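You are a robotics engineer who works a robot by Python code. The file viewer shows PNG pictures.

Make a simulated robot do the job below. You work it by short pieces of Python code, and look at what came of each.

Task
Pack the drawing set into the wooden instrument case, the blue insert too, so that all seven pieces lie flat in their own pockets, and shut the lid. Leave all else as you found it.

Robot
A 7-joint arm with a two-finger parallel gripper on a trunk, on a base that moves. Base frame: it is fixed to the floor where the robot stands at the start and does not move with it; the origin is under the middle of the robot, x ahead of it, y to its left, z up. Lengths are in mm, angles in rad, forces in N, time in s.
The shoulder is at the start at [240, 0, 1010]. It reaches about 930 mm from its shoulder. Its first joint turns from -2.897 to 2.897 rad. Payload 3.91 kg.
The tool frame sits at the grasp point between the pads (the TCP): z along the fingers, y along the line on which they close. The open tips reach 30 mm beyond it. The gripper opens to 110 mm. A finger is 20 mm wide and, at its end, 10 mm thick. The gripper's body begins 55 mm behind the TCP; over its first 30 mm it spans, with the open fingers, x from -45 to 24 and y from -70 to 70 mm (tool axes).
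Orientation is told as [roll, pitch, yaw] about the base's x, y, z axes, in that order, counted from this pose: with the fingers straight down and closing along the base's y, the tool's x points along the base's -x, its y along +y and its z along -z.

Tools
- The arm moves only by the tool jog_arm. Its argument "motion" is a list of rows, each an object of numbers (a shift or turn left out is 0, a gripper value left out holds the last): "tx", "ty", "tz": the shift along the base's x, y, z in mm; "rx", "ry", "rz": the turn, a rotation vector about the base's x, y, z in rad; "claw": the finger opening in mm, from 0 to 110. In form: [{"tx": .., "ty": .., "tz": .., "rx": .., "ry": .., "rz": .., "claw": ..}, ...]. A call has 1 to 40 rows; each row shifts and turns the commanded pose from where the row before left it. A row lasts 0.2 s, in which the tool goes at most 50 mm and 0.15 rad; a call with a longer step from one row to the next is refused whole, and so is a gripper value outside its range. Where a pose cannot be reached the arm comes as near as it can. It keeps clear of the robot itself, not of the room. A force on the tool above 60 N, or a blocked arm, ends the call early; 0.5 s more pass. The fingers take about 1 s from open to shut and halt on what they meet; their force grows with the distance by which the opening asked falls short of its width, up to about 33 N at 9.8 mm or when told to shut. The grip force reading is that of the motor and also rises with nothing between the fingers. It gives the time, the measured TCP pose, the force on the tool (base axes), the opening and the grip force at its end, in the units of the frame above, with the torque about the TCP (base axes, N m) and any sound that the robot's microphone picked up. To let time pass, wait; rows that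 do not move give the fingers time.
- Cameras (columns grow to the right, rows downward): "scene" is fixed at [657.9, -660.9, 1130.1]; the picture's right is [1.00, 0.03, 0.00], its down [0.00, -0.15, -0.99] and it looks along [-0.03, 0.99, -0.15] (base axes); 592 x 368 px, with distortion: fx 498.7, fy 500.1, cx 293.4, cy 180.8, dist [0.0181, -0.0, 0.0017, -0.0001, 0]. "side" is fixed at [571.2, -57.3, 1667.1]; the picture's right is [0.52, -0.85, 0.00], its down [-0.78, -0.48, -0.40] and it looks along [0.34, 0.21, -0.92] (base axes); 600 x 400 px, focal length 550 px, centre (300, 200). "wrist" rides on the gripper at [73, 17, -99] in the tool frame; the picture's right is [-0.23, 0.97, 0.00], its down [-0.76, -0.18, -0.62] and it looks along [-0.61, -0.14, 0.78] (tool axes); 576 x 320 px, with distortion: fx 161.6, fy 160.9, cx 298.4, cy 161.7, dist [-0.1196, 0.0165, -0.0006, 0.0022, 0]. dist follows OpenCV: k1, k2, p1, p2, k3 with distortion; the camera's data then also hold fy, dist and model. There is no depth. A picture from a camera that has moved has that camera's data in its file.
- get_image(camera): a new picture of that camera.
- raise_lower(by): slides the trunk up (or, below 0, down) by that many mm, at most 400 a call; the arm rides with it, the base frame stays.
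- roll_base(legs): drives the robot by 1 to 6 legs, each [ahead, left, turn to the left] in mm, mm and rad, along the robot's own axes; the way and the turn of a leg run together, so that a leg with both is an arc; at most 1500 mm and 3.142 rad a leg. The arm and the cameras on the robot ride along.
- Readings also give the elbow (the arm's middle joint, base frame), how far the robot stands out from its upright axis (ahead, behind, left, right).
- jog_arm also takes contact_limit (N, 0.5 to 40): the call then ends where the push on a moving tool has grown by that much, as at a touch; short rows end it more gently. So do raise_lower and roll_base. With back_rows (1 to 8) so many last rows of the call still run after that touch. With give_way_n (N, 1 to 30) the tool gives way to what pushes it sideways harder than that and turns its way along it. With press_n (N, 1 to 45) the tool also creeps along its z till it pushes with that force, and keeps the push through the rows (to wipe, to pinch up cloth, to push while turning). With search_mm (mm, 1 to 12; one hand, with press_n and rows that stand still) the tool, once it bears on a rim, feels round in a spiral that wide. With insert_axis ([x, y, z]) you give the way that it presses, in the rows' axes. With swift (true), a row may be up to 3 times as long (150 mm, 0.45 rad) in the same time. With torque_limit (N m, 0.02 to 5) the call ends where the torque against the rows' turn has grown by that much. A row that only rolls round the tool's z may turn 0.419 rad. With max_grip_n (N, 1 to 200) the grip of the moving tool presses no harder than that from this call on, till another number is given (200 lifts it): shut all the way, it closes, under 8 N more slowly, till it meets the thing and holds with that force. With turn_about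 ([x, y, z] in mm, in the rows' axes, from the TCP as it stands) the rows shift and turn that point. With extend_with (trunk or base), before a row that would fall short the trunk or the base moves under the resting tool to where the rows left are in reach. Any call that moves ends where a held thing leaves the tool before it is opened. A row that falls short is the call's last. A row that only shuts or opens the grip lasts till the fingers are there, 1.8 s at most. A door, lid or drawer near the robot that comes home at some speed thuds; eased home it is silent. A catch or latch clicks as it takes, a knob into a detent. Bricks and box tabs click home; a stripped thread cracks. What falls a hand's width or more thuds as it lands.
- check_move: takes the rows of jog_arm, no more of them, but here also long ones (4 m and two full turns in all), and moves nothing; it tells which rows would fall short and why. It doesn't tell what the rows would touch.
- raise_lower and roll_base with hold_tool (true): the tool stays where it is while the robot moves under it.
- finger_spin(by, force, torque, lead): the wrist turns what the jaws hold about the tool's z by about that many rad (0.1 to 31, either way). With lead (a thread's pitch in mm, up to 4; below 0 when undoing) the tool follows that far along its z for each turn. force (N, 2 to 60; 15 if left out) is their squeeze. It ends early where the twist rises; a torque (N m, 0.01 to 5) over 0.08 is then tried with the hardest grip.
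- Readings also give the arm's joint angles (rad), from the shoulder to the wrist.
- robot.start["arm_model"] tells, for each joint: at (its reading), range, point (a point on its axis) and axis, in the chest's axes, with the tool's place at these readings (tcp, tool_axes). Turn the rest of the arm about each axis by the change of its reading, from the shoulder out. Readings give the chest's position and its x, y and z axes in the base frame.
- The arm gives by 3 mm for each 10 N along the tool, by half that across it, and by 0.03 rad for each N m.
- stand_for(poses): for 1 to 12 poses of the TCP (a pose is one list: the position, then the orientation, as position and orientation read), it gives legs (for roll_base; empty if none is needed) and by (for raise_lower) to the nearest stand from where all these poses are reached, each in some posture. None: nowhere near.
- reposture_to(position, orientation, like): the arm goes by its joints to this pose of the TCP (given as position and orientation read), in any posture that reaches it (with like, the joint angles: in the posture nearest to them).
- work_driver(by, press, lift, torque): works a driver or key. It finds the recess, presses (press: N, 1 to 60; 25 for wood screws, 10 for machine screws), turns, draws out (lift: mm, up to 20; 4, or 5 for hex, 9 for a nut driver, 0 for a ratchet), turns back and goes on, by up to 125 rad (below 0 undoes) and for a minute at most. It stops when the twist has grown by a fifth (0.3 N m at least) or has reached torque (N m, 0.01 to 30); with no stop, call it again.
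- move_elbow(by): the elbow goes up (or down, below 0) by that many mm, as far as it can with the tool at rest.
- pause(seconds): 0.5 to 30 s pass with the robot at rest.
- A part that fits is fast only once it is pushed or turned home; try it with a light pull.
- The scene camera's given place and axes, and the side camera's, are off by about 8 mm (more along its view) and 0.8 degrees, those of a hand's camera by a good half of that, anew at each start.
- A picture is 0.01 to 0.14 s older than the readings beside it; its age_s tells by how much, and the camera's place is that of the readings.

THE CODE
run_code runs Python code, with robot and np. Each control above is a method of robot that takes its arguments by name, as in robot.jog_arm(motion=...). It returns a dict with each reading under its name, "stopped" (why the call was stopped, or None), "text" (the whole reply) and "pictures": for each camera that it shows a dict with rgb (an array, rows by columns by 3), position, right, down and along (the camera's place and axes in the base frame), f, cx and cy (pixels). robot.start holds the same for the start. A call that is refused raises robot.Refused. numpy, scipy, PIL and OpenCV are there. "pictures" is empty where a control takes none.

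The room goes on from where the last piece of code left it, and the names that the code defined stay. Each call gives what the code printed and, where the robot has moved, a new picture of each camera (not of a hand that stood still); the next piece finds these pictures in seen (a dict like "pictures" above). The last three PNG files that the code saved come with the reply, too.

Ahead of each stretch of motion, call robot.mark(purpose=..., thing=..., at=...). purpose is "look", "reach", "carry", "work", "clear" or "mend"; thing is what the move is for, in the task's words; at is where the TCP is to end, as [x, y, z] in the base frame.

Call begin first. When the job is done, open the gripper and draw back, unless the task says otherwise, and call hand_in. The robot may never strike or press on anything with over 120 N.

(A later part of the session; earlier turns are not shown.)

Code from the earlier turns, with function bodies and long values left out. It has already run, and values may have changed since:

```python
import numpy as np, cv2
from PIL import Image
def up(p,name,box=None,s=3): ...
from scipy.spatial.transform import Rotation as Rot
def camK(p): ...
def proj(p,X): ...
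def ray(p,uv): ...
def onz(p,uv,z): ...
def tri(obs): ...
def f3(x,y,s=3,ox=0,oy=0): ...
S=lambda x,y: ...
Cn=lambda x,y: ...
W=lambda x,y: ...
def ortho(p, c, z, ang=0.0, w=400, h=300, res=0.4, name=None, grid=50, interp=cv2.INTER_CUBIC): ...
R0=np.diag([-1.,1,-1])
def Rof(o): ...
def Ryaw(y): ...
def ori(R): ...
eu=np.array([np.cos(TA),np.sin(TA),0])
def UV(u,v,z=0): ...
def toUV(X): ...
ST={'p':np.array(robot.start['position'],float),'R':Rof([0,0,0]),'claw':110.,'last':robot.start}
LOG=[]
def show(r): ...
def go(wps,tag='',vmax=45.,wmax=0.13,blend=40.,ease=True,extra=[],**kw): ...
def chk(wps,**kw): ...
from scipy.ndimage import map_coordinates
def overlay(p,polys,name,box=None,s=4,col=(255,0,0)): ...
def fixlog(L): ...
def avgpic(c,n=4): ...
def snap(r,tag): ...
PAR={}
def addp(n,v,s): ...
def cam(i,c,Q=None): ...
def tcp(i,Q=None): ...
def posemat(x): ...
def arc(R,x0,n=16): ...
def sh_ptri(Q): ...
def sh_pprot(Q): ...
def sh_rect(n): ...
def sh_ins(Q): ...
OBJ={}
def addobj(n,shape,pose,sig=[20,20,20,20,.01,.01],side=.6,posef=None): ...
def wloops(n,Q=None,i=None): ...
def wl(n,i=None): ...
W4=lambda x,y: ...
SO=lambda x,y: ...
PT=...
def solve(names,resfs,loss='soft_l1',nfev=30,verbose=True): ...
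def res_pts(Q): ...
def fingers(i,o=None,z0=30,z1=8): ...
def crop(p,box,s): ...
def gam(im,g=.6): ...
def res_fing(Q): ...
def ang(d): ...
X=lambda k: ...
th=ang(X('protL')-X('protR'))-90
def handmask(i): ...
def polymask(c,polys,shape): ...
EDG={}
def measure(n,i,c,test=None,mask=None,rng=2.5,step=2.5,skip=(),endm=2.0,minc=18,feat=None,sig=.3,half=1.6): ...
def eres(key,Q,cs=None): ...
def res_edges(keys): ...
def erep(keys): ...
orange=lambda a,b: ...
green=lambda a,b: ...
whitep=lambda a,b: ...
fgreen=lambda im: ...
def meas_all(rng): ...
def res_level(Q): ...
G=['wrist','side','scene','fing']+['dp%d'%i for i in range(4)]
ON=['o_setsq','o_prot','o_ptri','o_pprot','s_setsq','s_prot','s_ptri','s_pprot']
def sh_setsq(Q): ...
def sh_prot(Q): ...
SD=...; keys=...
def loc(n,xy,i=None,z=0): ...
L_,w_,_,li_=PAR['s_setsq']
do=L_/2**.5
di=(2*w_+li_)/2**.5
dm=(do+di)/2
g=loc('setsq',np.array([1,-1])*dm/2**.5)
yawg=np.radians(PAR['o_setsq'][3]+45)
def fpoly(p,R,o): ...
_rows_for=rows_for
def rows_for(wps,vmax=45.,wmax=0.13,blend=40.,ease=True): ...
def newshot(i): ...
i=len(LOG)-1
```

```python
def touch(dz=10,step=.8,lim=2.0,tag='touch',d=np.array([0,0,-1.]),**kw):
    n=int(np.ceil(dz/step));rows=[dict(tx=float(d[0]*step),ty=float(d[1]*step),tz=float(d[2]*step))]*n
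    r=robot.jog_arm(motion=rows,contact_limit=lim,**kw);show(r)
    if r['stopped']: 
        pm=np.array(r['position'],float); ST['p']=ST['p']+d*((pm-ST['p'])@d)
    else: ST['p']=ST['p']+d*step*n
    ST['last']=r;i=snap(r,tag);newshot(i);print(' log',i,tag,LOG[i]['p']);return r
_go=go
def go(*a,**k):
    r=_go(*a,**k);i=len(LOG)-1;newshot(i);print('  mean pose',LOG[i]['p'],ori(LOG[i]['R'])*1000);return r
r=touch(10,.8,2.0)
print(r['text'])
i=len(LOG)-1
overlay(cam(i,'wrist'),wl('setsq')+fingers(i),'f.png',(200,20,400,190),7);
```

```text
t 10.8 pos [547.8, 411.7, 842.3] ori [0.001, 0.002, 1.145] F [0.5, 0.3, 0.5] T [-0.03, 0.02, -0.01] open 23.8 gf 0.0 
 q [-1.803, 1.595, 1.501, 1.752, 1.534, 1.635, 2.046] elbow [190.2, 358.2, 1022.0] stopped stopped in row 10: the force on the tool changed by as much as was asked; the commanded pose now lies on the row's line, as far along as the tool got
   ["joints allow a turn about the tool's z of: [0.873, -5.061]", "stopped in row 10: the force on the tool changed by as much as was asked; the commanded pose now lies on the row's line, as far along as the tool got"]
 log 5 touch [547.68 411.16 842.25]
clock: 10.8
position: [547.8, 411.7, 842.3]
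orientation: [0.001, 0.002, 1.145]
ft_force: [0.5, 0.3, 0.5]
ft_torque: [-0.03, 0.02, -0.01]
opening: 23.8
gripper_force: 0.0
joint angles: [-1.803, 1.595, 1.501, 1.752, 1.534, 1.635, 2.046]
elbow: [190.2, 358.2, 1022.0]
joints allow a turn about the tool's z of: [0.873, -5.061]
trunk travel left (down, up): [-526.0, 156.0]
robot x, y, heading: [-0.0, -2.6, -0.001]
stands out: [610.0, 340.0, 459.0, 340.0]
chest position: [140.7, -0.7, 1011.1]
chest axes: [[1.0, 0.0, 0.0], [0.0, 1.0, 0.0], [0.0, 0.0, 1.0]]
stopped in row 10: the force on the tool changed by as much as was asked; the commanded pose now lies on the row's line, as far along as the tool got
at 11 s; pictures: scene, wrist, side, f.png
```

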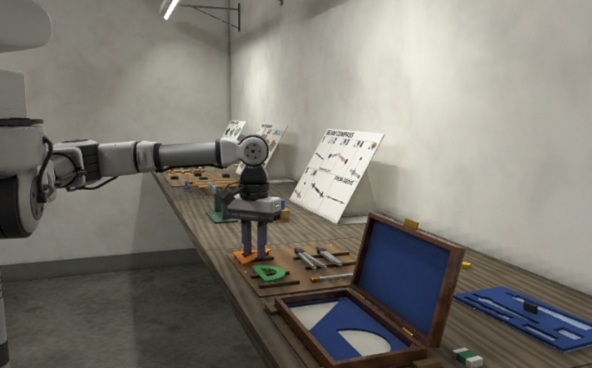

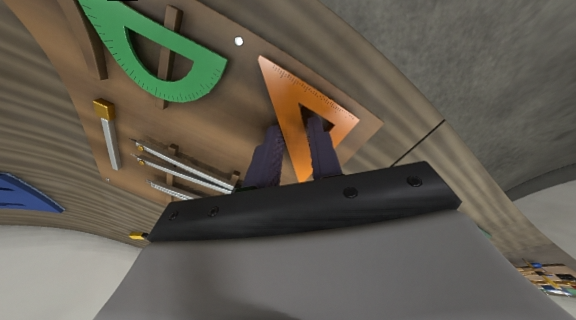

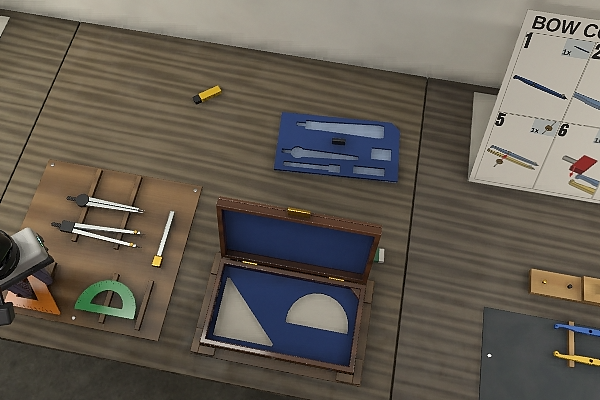

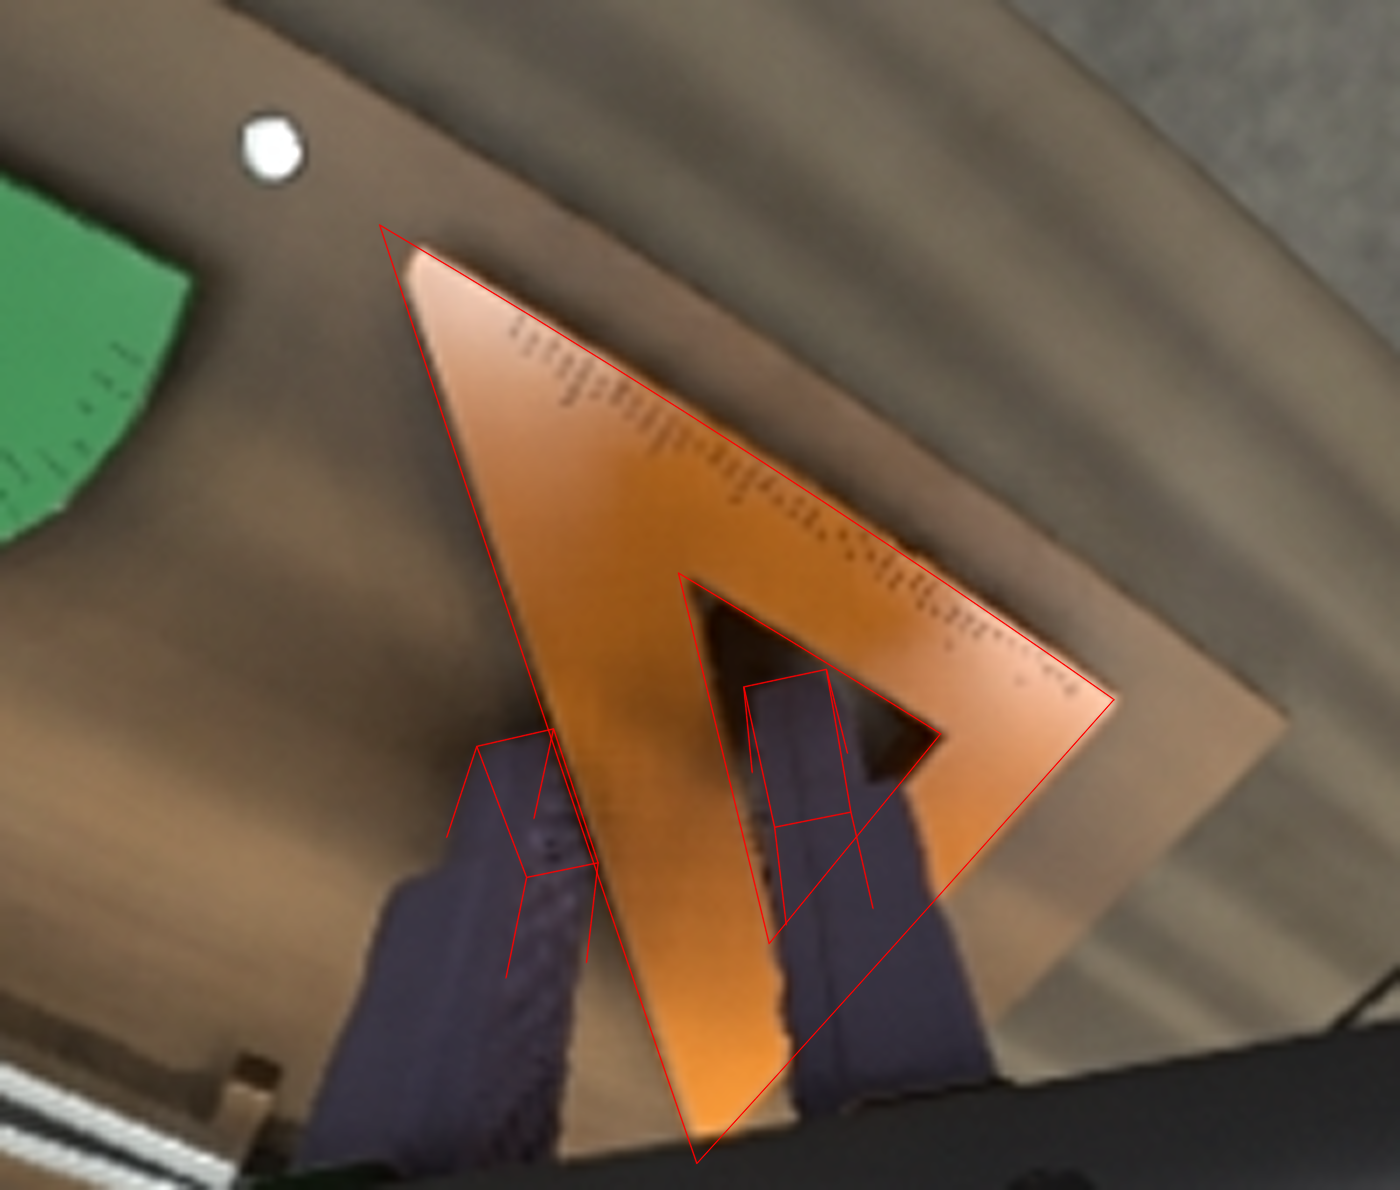

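```python
def claw(o,tag='claw',n=1,**kw):
    r=robot.jog_arm(motion=[{'claw':float(o)}]+[{}]*n,**kw);show(r);ST['claw']=float(o);ST['last']=r;i=snap(r,tag);newshot(i);print(' log',i,tag,LOG[i]['p']);return r
r=claw(0,'grip set square',max_grip_n=18)
i=len(LOG)-1
overlay(cam(i,'wrist'),wl('setsq')+fingers(i),'f.png',(200,20,400,190),7);
```

```text
t 11.7 pos [547.8, 411.6, 842.4] ori [0.001, 0.002, 1.145] F [-0.3, 0.0, -0.2] T [0.02, 0.02, 0.01] open 19.2 gf 16.7 
 q [-1.803, 1.595, 1.501, 1.752, 1.534, 1.635, 2.046] elbow [190.2, 358.2, 1022.0] stopped None
   ['mean force: [-0.07, 0.22, -0.03]', "joints allow a turn about the tool's z of: [0.873, -5.061]"]
 log 6 grip set square [547.68 411.1  842.34]
at 12 s; pictures: scene, wrist, side, f.png
```

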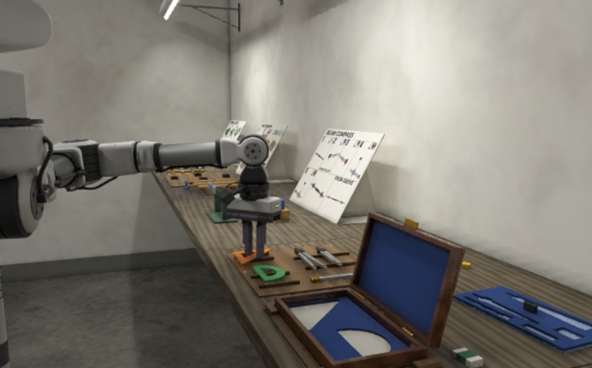

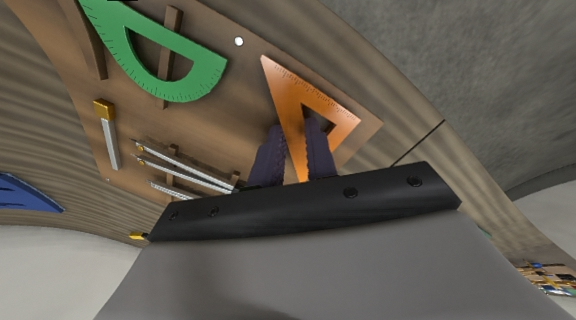

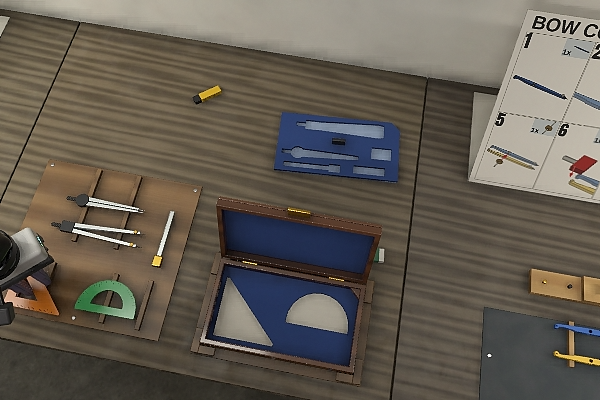

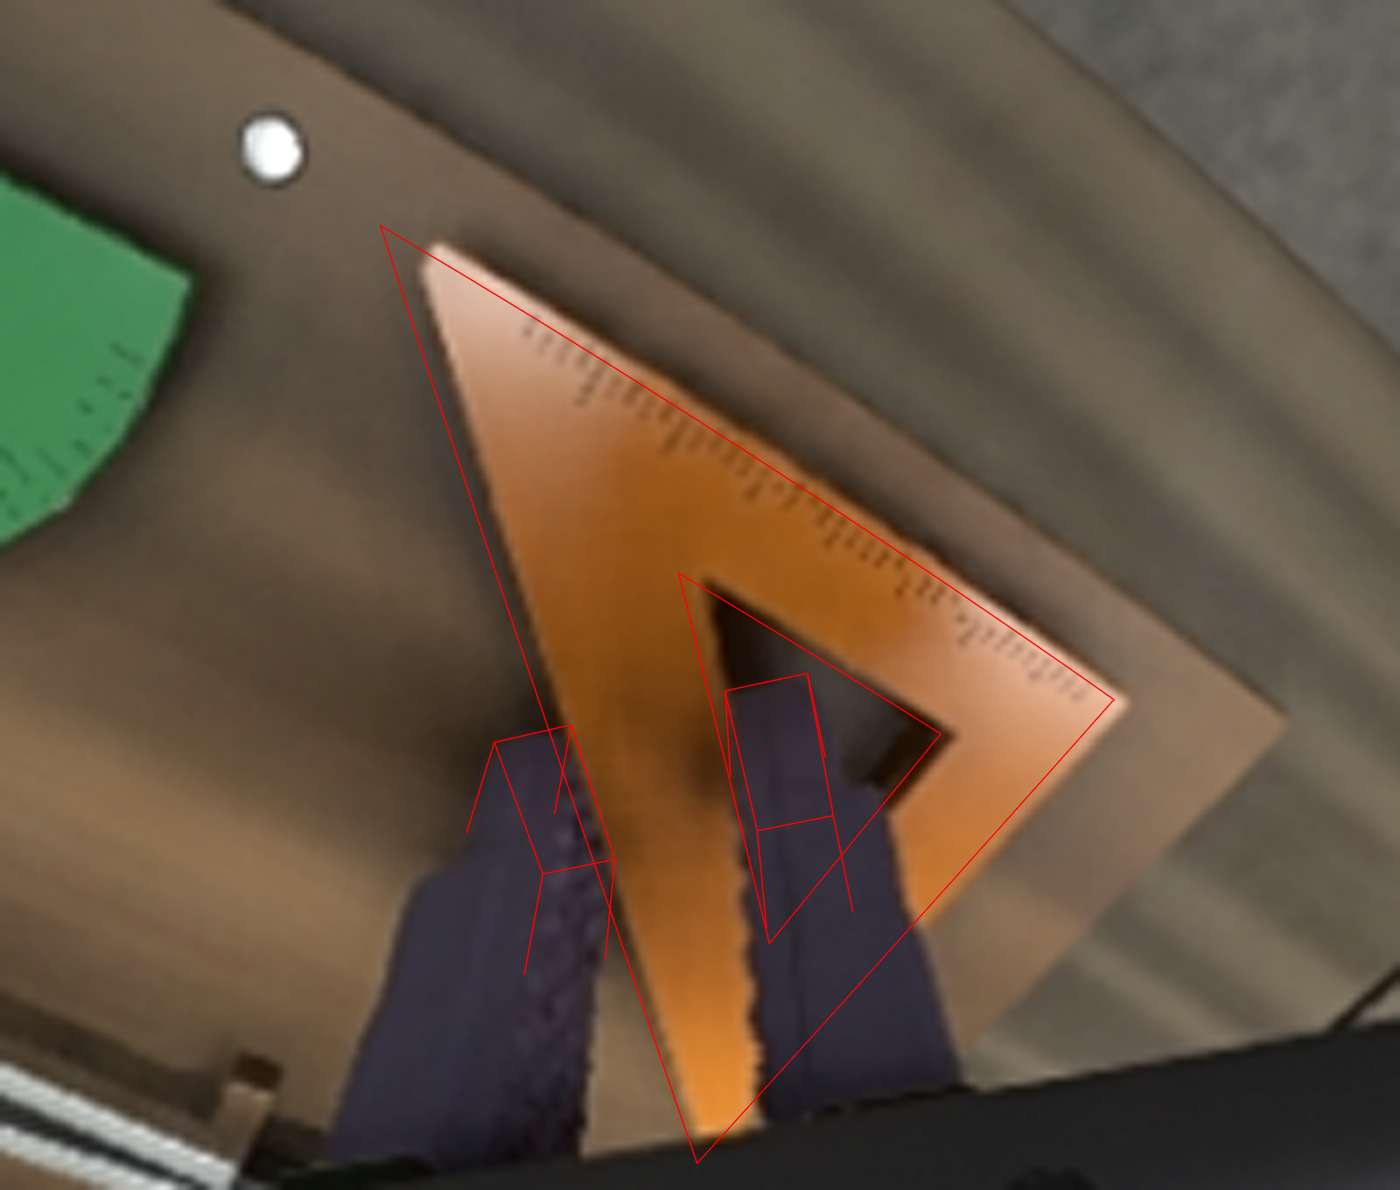

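```python
def inhand(n,src,i,shape=None,side=None,sig=[3,3,1,3,2,2]):
    p,R=OBJ[src]['posef'](PAR,i);pt,Rt=tcp(i);F=Rt@R0
    e=np.degrees(Rot.from_matrix(F.T@R).as_euler('ZXY'));addp('h_'+n,np.r_[F.T@(p-pt),e],sig)
    def pf(Q,i,n=n):
        pt,Rt=tcp(i,Q);F=Rt@R0;a,B=posemat(Q['h_'+n]);return pt+F@a,F@B
    addobj(n+'_h',shape or OBJ[src]['shape'],None,side=OBJ[src]['side'] if side is None else side,posef=pf)
for i in(4,5): measure('setsq',i,'wrist',orange,rng=2.5);measure('prot',i,'wrist',green,rng=2.5)
measure('prot',6,'wrist',green,rng=2.5)
inhand('setsq','setsq',6)
for rng in(3.5,2):
    measure('setsq_h',6,'wrist',orange,rng=rng);solve(['h_setsq'],[res_edges([('setsq_h',6,'wrist')])])
keys=list(EDG);G=['wrist','side','scene','fing']+['dp%d'%i for i in range(7)]
SD=solve(G+ON+['h_setsq']+['x_'+k for k in PT],[res_edges(keys),res_level,res_pts,res_fing],nfev=5)
for n in G+ON+['h_setsq']: print(n,PAR[n],SD[n])
def target(hn,pw,Rw,level=True):
    a,B=posemat(PAR['h_'+hn]);F=Rw@B.T
    if level: F=Rot.from_euler('z',Rot.from_matrix(F).as_euler('ZXY')[0]).as_matrix()
    return pw-F@a,F@R0
cl=(PAR['s_ptri'][0]-PAR['s_setsq'][0])/(2+2**.5)
pT,RT=target('setsq',loc('ptri',[cl,-cl],z=2.5),posemat(PAR['o_ptri'])[1]);print(pT,ori(RT))
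robot.mark(purpose='carry',thing='set square',at=pT.round(1).tolist())
p0=ST['p']
r=go([(p0+[0,0,45],),(pT+[0,0,45],RT),(pT+[0,0,10],)],'over tri pocket',blend=25,vmax=40,extra=[{}])
i=len(LOG)-1
overlay(cam(i,'wrist'),wl('setsq_h',i)+wl('ptri')+wl('pprot'),'f.png',(80,0,400,190),5);
```

```text
cost 20.927168542226422 101 it 6
cost 25.387252149257957 110 it 2
cost 576.7795468189431 2669 it 4
wrist [-8.55  0.75 -0.13 -2.68 -6.46 -0.96] [0.38 0.22 0.65 1.2  1.45 1.31]
side [-2.22  0.13  6.08 -6.99 -9.52  2.25] [3.34 2.45 1.67 2.87 3.86 1.34]
scene [ 1.46  4.49 -0.67 11.68 -3.84 -6.2 ] [1.78 1.91 1.98 1.67 2.42 1.61]
fing [ 1.04  9.18 29.96] [0.19 0.12 0.38]
dp0 [-0.06 -0.23  0.03 -0.8  -0.65  1.74] [0.46 0.46 0.46 1.13 1.31 1.07]
dp1 [ 0.09  0.61  0.41  0.25 -0.22 -0.11] [0.32 0.31 0.28 1.01 1.24 0.73]
dp2 [ 0.33  0.45 -0.28 -0.49  0.15 -0.87] [0.22 0.23 0.23 1.09 1.21 0.72]
dp3 [-0.67  0.17 -0.24  0.51  0.4  -0.06] [0.24 0.25 0.26 1.07 1.29 0.73]
dp4 [-0.08 -0.37 -0.03  0.37  0.73 -0.81] [0.23 0.23 0.24 1.06 1.26 0.72]
dp5 [ 0.41 -0.22  0.14 -0.46  0.3  -0.51] [0.23 0.23 0.24 1.06 1.24 0.73]
dp6 [ 0.33 -0.25  0.06 -0.33  0.11  0.2 ] [0.24 0.23 0.29 1.21 1.4  1.06]
o_setsq [497.14 434.36 814.89  20.9    0.3   -0.07] [0.33 0.43 0.78 0.08 0.16 0.15]
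o_prot [572.5  293.42 814.49  21.42   0.12  -0.3 ] [0.37 0.31 0.77 0.09 0.1  0.16]
o_ptri [630.38 128.92 811.55  20.96   0.    -0.  ] [0.5  0.36 0.85 0.1  0.01 0.01]
o_pprot [729.57   0.64 811.53  21.11  -0.    -0.  ] [0.73 0.47 0.87 0.17 0.01 0.01]
s_setsq [94.96 14.95  0.62 37.  ] [0.22 0.06 0.23 0.14]
s_prot [48.04 -5.73 26.09  6.21  0.64  6.23 -0.  ] [0.09 0.1  0.08 0.1  0.22 0.12 0.  ]
s_ptri [98.09  2.82] [0.23 0.2 ]
s_pprot [49.   -6.61  2.84] [0.16 0.22 0.2 ]
h_setsq [  0.91  57.25 -27.94 -45.16  -0.    -0.71] [0.39 0.19 0.72 0.18 0.95 0.57]
[683.54 104.39 841.99] [0.   0.   1.15]
t 14.5 pos [683.3, 104.7, 852.5] ori [0.003, -0.001, 1.154] F [0.1, -0.2, -0.6] T [0.0, 0.0, 0.01] open 19.2 gf 15.8 
 q [-1.22, 1.681, 1.525, 1.967, 1.452, 1.574, 1.237] elbow [396.5, 325.9, 1052.2] stopped None
   ["joints allow a turn about the tool's z of: [1.745, -4.363]"]
 log 7 over tri pocket err [-0.24  0.31  0.51]
  mean pose [683.02 104.83 852.59] [   3.84   -0.36 1154.01]
at 14 s; pictures: scene, wrist, side, f.png
```

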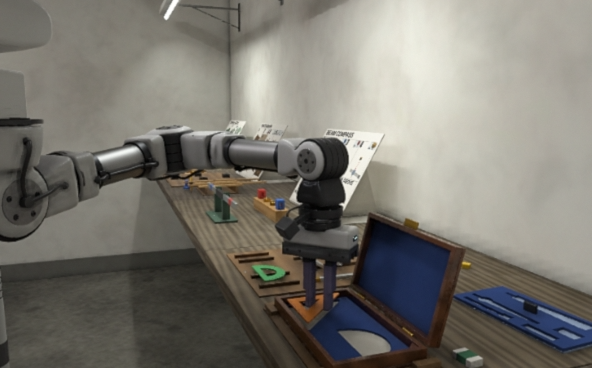

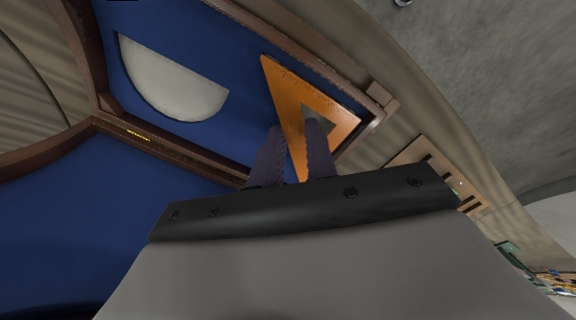

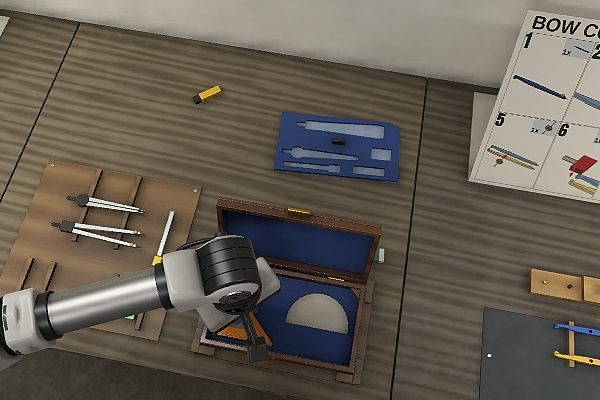

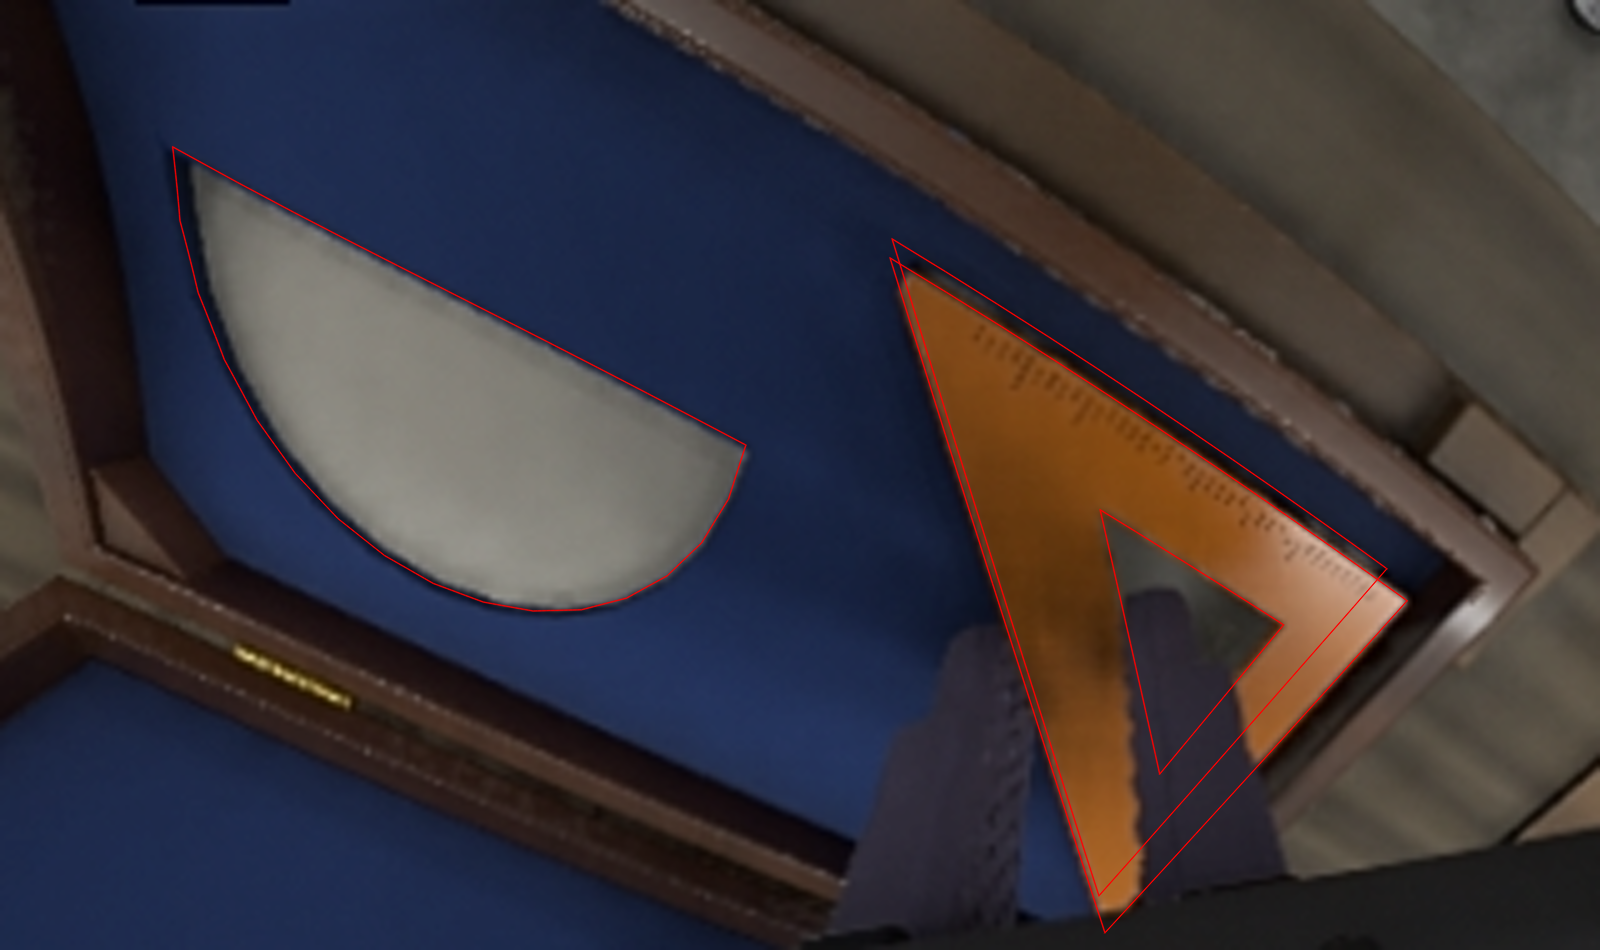

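```python
def sh_case(Q):
    a,b,c,t=Q['s_case'];a/=2;b/=2
    return [(np.array([[-a,-b],[a-c,-b],[a,-b+c],[a,b],[-a,b],[-a,-b]])[::-1],t)]
cc=onz(cam(3,'side'),[SO(960,512),SO(1524,512),SO(960,200),SO(1524,200)],826.);print(toUV(cc))
addp('s_case',[120,217,15,15],[5,5,5,4]);addobj('case',sh_case,[*cc.mean(0),21,0,0],side=1)
bluein=lambda a,b:b[2]>b[0]+12 and a[0]>a[2]-4
fblue=lambda im:np.dstack([im[...,0],im[...,2]*1.5,(im[...,2]-im[...,0])])
def res_level(Q): return np.array([(Q['o_ptri'][2]-Q['o_pprot'][2])/.05,(Q['s_ptri'][1]-Q['s_pprot'][2])/.1,(Q['s_setsq'][2]-Q['s_prot'][4])/.3,(Q['o_ptri'][3]-Q['o_pprot'][3])/.03,(Q['o_ptri'][3]-Q['o_case'][3])/.03,(Q['o_case'][2]-Q['s_case'][3]-Q['o_ptri'][2])/.2])
whitep=lambda a,b:b.mean()>70 and a[2]>a[0]+5 and a.mean()<b.mean()-25 and abs(b[2]-b[0])<30
ON=ON+['o_case','s_case'] if 'o_case' not in ON else ON
cv=[(0,'wrist'),(1,'wrist'),(2,'wrist'),(7,'wrist'),(3,'side'),(0,'scene')]
for i,c in cv: measure('case',i,c,bluein,rng=3,feat=fblue,minc=12,sig=.5,skip=[(0,3)])
solve(['o_case','s_case'],[res_edges([k for k in EDG if k[0]=='case']),res_level])
orange2=lambda a,b:a[0]>90 and a[0]-a[2]>40 and a[0]>b[0]+12
for rng in(2.5,1.5):
    for i,c in cv: measure('case',i,c,bluein,rng=rng,feat=fblue,minc=12,sig=.5)
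    for c in('wrist','side','scene'): measure('pprot',7,c,whitep,rng=rng)
    measure('setsq_h',7,'wrist',orange2,rng=rng)
    keys=list(EDG);G=['wrist','side','scene','fing']+['dp%d'%i for i in range(8)]
    SD=solve(G+ON+['h_setsq']+['x_'+k for k in PT],[res_edges(keys),res_level,res_pts,res_fing],nfev=4)
erep([k for k in keys if k[0] in('case','setsq_h') or k[1]==7])
for n in G+ON+['h_setsq']: print(n,PAR[n],SD[n])
cl=(PAR['s_ptri'][0]-PAR['s_setsq'][0])/(2+2**.5)
pT,RT=target('setsq',loc('ptri',[cl,-cl],z=2.5),posemat(PAR['o_ptri'])[1]);print('target',pT,ori(RT)*1000,'now',tcp(7)[0],ori(tcp(7)[1])*1000,'cmd',ST['p'],ori(ST['R'])*1000)
Image.fromarray(np.vstack([gam(overlay(cam(7,'wrist'),wl('setsq_h',7)+wl('ptri')+wl('pprot')+wl('case')+[wl('case')[0]-[0,0,PAR['s_case'][3]]],None,(80,0,400,190),5),.7),overlay(cam(7,'scene'),wl('setsq_h',7)+wl('ptri')+wl('pprot')+wl('case'),None,(265,280,425,368),10)])).save('f.png')
```

```text
[[ 624.78  -96.5   826.  ]
 [ 625.55 -315.57  826.  ]
 [ 746.09  -96.08  826.  ]
 [ 747.18 -315.35  826.  ]]
cost 515.8849348297056 629 it 5
cost 961.9917129866819 3649 it 3
cost 981.2858528656892 3713 it 3
('setsq_h', 6, 'wrist') 104 mean 0.02 rms 0.17
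('case', 0, 'wrist') 32 mean -0.02 rms 0.17
('case', 1, 'wrist') 124 mean -0.09 rms 0.18
('case', 2, 'wrist') 112 mean -0.05 rms 0.12
('case', 7, 'wrist') 244 mean -0.00 rms 0.26
('case', 3, 'side') 139 mean 0.41 rms 0.75
('case', 0, 'scene') 72 mean 0.12 rms 0.30
('pprot', 7, 'wrist') 109 mean 0.04 rms 0.14
('pprot', 7, 'side') 56 mean -0.03 rms 0.12
('pprot', 7, 'scene') 31 mean -0.06 rms 0.12
('setsq_h', 7, 'wrist') 106 mean -0.02 rms 0.13
wrist [-8.45  0.86  0.   -1.56 -7.21 -1.76] [0.35 0.2  0.63 0.96 1.18 1.13]
side [ 8.74  1.    5.52 -7.68  2.33  3.89] [2.78 2.21 1.45 2.57 3.25 1.09]
scene [ 2.63  8.22 -3.21 13.01 -6.25 -4.05] [1.31 1.48 1.62 1.29 1.66 1.31]
fing [ 1.02  9.19 29.98] [0.18 0.12 0.38]
dp0 [ 0.06 -0.17  0.19 -0.24 -0.95  1.41] [0.45 0.43 0.44 1.03 1.25 0.97]
dp1 [ 0.24  0.69  0.45  0.34 -0.31 -0.12] [0.27 0.27 0.24 0.94 1.15 0.67]
dp2 [ 0.3   0.5  -0.3  -0.86 -1.2  -0.7 ] [0.2  0.22 0.22 1.03 1.08 0.68]
dp3 [-0.66  0.19 -0.31  0.28  0.51  0.03] [0.24 0.25 0.25 1.06 1.29 0.7 ]
dp4 [-0.04 -0.36 -0.09  0.25  0.7  -0.67] [0.22 0.23 0.23 1.05 1.26 0.7 ]
dp5 [ 0.46 -0.21  0.08 -0.56  0.27 -0.35] [0.22 0.23 0.23 1.05 1.24 0.7 ]
dp6 [ 0.38 -0.24  0.01 -0.37  0.13  0.35] [0.24 0.23 0.29 1.21 1.4  1.05]
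dp7 [-0.39 -0.23  0.1   0.02  0.99 -0.11] [0.32 0.31 0.3  1.19 1.18 0.94]
o_setsq [497.14 434.41 814.55  20.94   0.24  -0.11] [0.32 0.41 0.72 0.07 0.16 0.14]
o_prot [572.67 293.43 814.32  21.48   0.09  -0.39] [0.33 0.3  0.71 0.08 0.1  0.16]
o_ptri [630.73 128.88 811.71  21.02   0.    -0.  ] [0.4  0.31 0.74 0.07 0.01 0.01]
o_pprot [729.66   0.95 811.73  21.02  -0.    -0.  ] [0.56 0.39 0.74 0.08 0.01 0.01]
s_setsq [95.06 14.97  0.59 37.03] [0.2  0.06 0.23 0.14]
s_prot [48.06 -5.73 26.1   6.23  0.61  6.25 -0.  ] [0.08 0.09 0.08 0.1  0.22 0.12 0.  ]
s_ptri [97.77  2.56] [0.2  0.16]
s_pprot [48.85 -6.49  2.53] [0.11 0.13 0.15]
o_case [715.37  50.92 825.63  21.02   0.     0.  ] [0.5  0.35 0.75 0.07 0.01 0.01]
s_case [121.74 221.66  15.07  14.18] [0.24 0.36 0.29 0.24]
h_setsq [  0.69  57.22 -27.72 -44.95   0.8   -0.85] [0.36 0.17 0.68 0.14 0.73 0.41]
target [683.74 104.49 841.93] [   0.      0.   1151.45] now [682.62 104.6  852.69] [   4.75    0.03 1153.9 ] cmd [683.54 104.39 851.99] [   0.      0.   1153.89]
at 14 s; pictures: f.png
```

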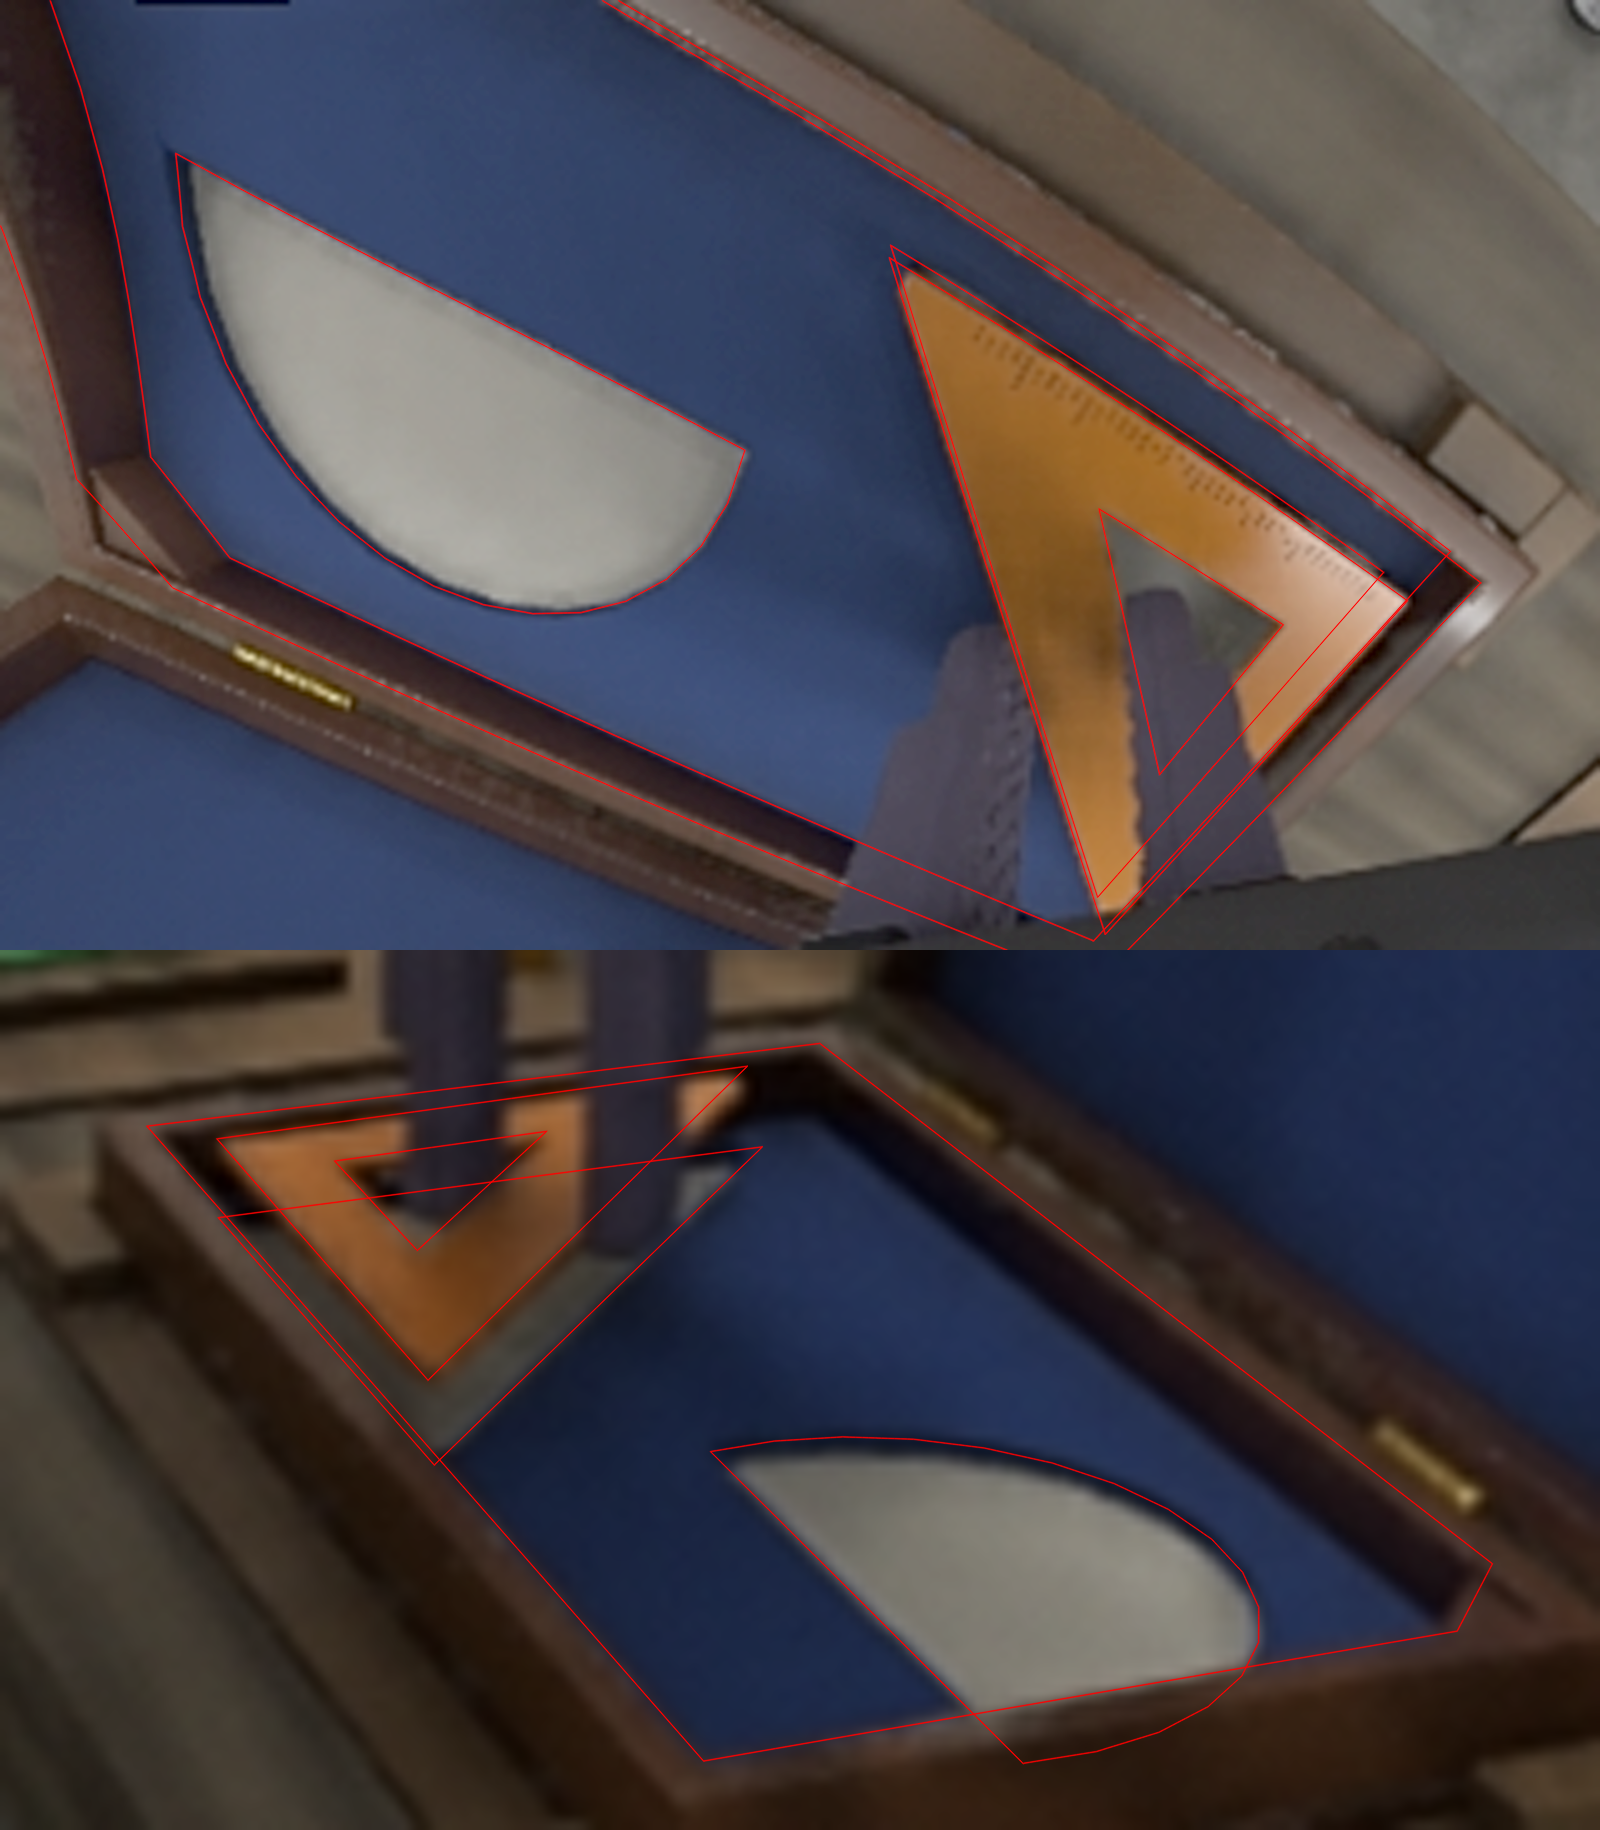

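```python
del EDG['case',3,'side']
def refit(extra=[],n=4,verbose=True):
    keys=list(EDG);G=['wrist','side','scene','fing']+['dp%d'%i for i in range(len(LOG)) if 'dp%d'%i in PAR and any(k[1]==i for k in keys)]
    return solve(G+ON+extra+['x_'+k for k in PT],[res_edges(keys),res_level,res_pts,res_fing],nfev=n,verbose=verbose)
SD=refit(['h_setsq'])
def delta(hn,i,pw,Rw,ref):
    # shift and yaw that bring the held thing (its local point ref) onto the goal pose
    p,R=OBJ[hn+'_h']['posef'](PAR,i);ref=np.array([*ref,0.])
    d=(pw+Rw@ref)-(p+R@ref);e=Rot.from_matrix(Rw@R.T).as_rotvec()
    print('delta at ref',d,'turn mrad',e*1000);return d,e,p+R@ref
def corr(d,e,c,dz,k=1.):
    Rz=Rot.from_rotvec([0,0,k*e[2]]).as_matrix();p=c+Rz@(ST['p']-c)+k*np.array([d[0],d[1],0])+[0,0,dz];return (p,Rz@ST['R'])
cl=(PAR['s_ptri'][0]-PAR['s_setsq'][0])/(2+2**.5)
d,e,c=delta('setsq',7,loc('ptri',[cl,-cl],z=2.5),posemat(PAR['o_ptri'])[1],[35,-35])
r=go([corr(d,e,c,d[2]+1.8)],'low over tri pocket',vmax=4,extra=[{}])
i=len(LOG)-1
def look_case(i,hn=None,test=None,pockets=('pprot',)):
    for rng in(2.5,1.5):
        m=polymask(cam(i,'wrist'),wl(hn+'_h',i)[:1],(320,576)) if hn else None
        measure('case',i,'wrist',bluein,rng=rng,feat=fblue,minc=12,sig=.5,mask=m)
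        for pk in pockets: measure(pk,i,'wrist',whitep,rng=rng,mask=m)
        if hn: measure(hn+'_h',i,'wrist',test,rng=rng)
        ks=[k for k in EDG if k[1]==i or (hn and k[0]==hn+'_h')]
        solve(['dp%d'%i]+(['h_'+hn] if hn else []),[res_edges(ks)],verbose=False)
    erep([k for k in EDG if k[1]==i]);print('tcp',tcp(i)[0],ori(tcp(i)[1])*1000,'cmd',ST['p'],PAR.get('h_%s'%hn))
look_case(i,'setsq',orange2)
d,e,c=delta('setsq',i,loc('ptri',[cl,-cl],z=2.5),posemat(PAR['o_ptri'])[1],[35,-35])
Image.fromarray(np.hstack([gam(crop(LOG[i]['pics']['wrist'],(245,35,375,190),6),.6),gam(overlay(cam(i,'wrist'),wl('ptri'),None,(245,35,375,190),6),.6)])).save('f.png')
Image.fromarray(gam(crop(LOG[i]['pics']['scene'],(270,280,370,340),14),.6)).save('g.png')
```

```text
cost 711.5896725479085 3574 it 3
delta at ref [  0.94  -0.2  -10.37] turn mrad [-17.96   2.96  -1.33]
t 15.6 pos [682.9, 104.3, 842.8] ori [0.003, -0.001, 1.154] F [-0.2, -0.4, 0.2] T [0.03, -0.01, 0.02] open 19.2 gf 15.8 
 q [-1.218, 1.672, 1.541, 1.969, 1.466, 1.564, 1.236] elbow [396.2, 323.4, 1048.2] stopped None
   ["joints allow a turn about the tool's z of: [1.745, -4.363]"]
 log 8 low over tri pocket err [-1.58  0.12 -0.62]
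  mean pose [683.1  104.54 843.36] [   3.9    -0.67 1153.51]
('case', 8, 'wrist') 248 mean 0.02 rms 0.19
('pprot', 8, 'wrist') 118 mean -0.02 rms 0.15
('setsq_h', 8, 'wrist') 108 mean 0.03 rms 0.09
tcp [683.4 104.4 843.7] [   3.56    0.67 1153.27] cmd [684.48 104.18 843.42] [  0.67  57.17 -27.53 -44.91   1.18  -0.69]
delta at ref [ 0.21 -0.04 -1.52] turn mrad [-24.35   0.38  -3.02]
at 16 s; pictures: scene, wrist, side, f.png, g.png
```

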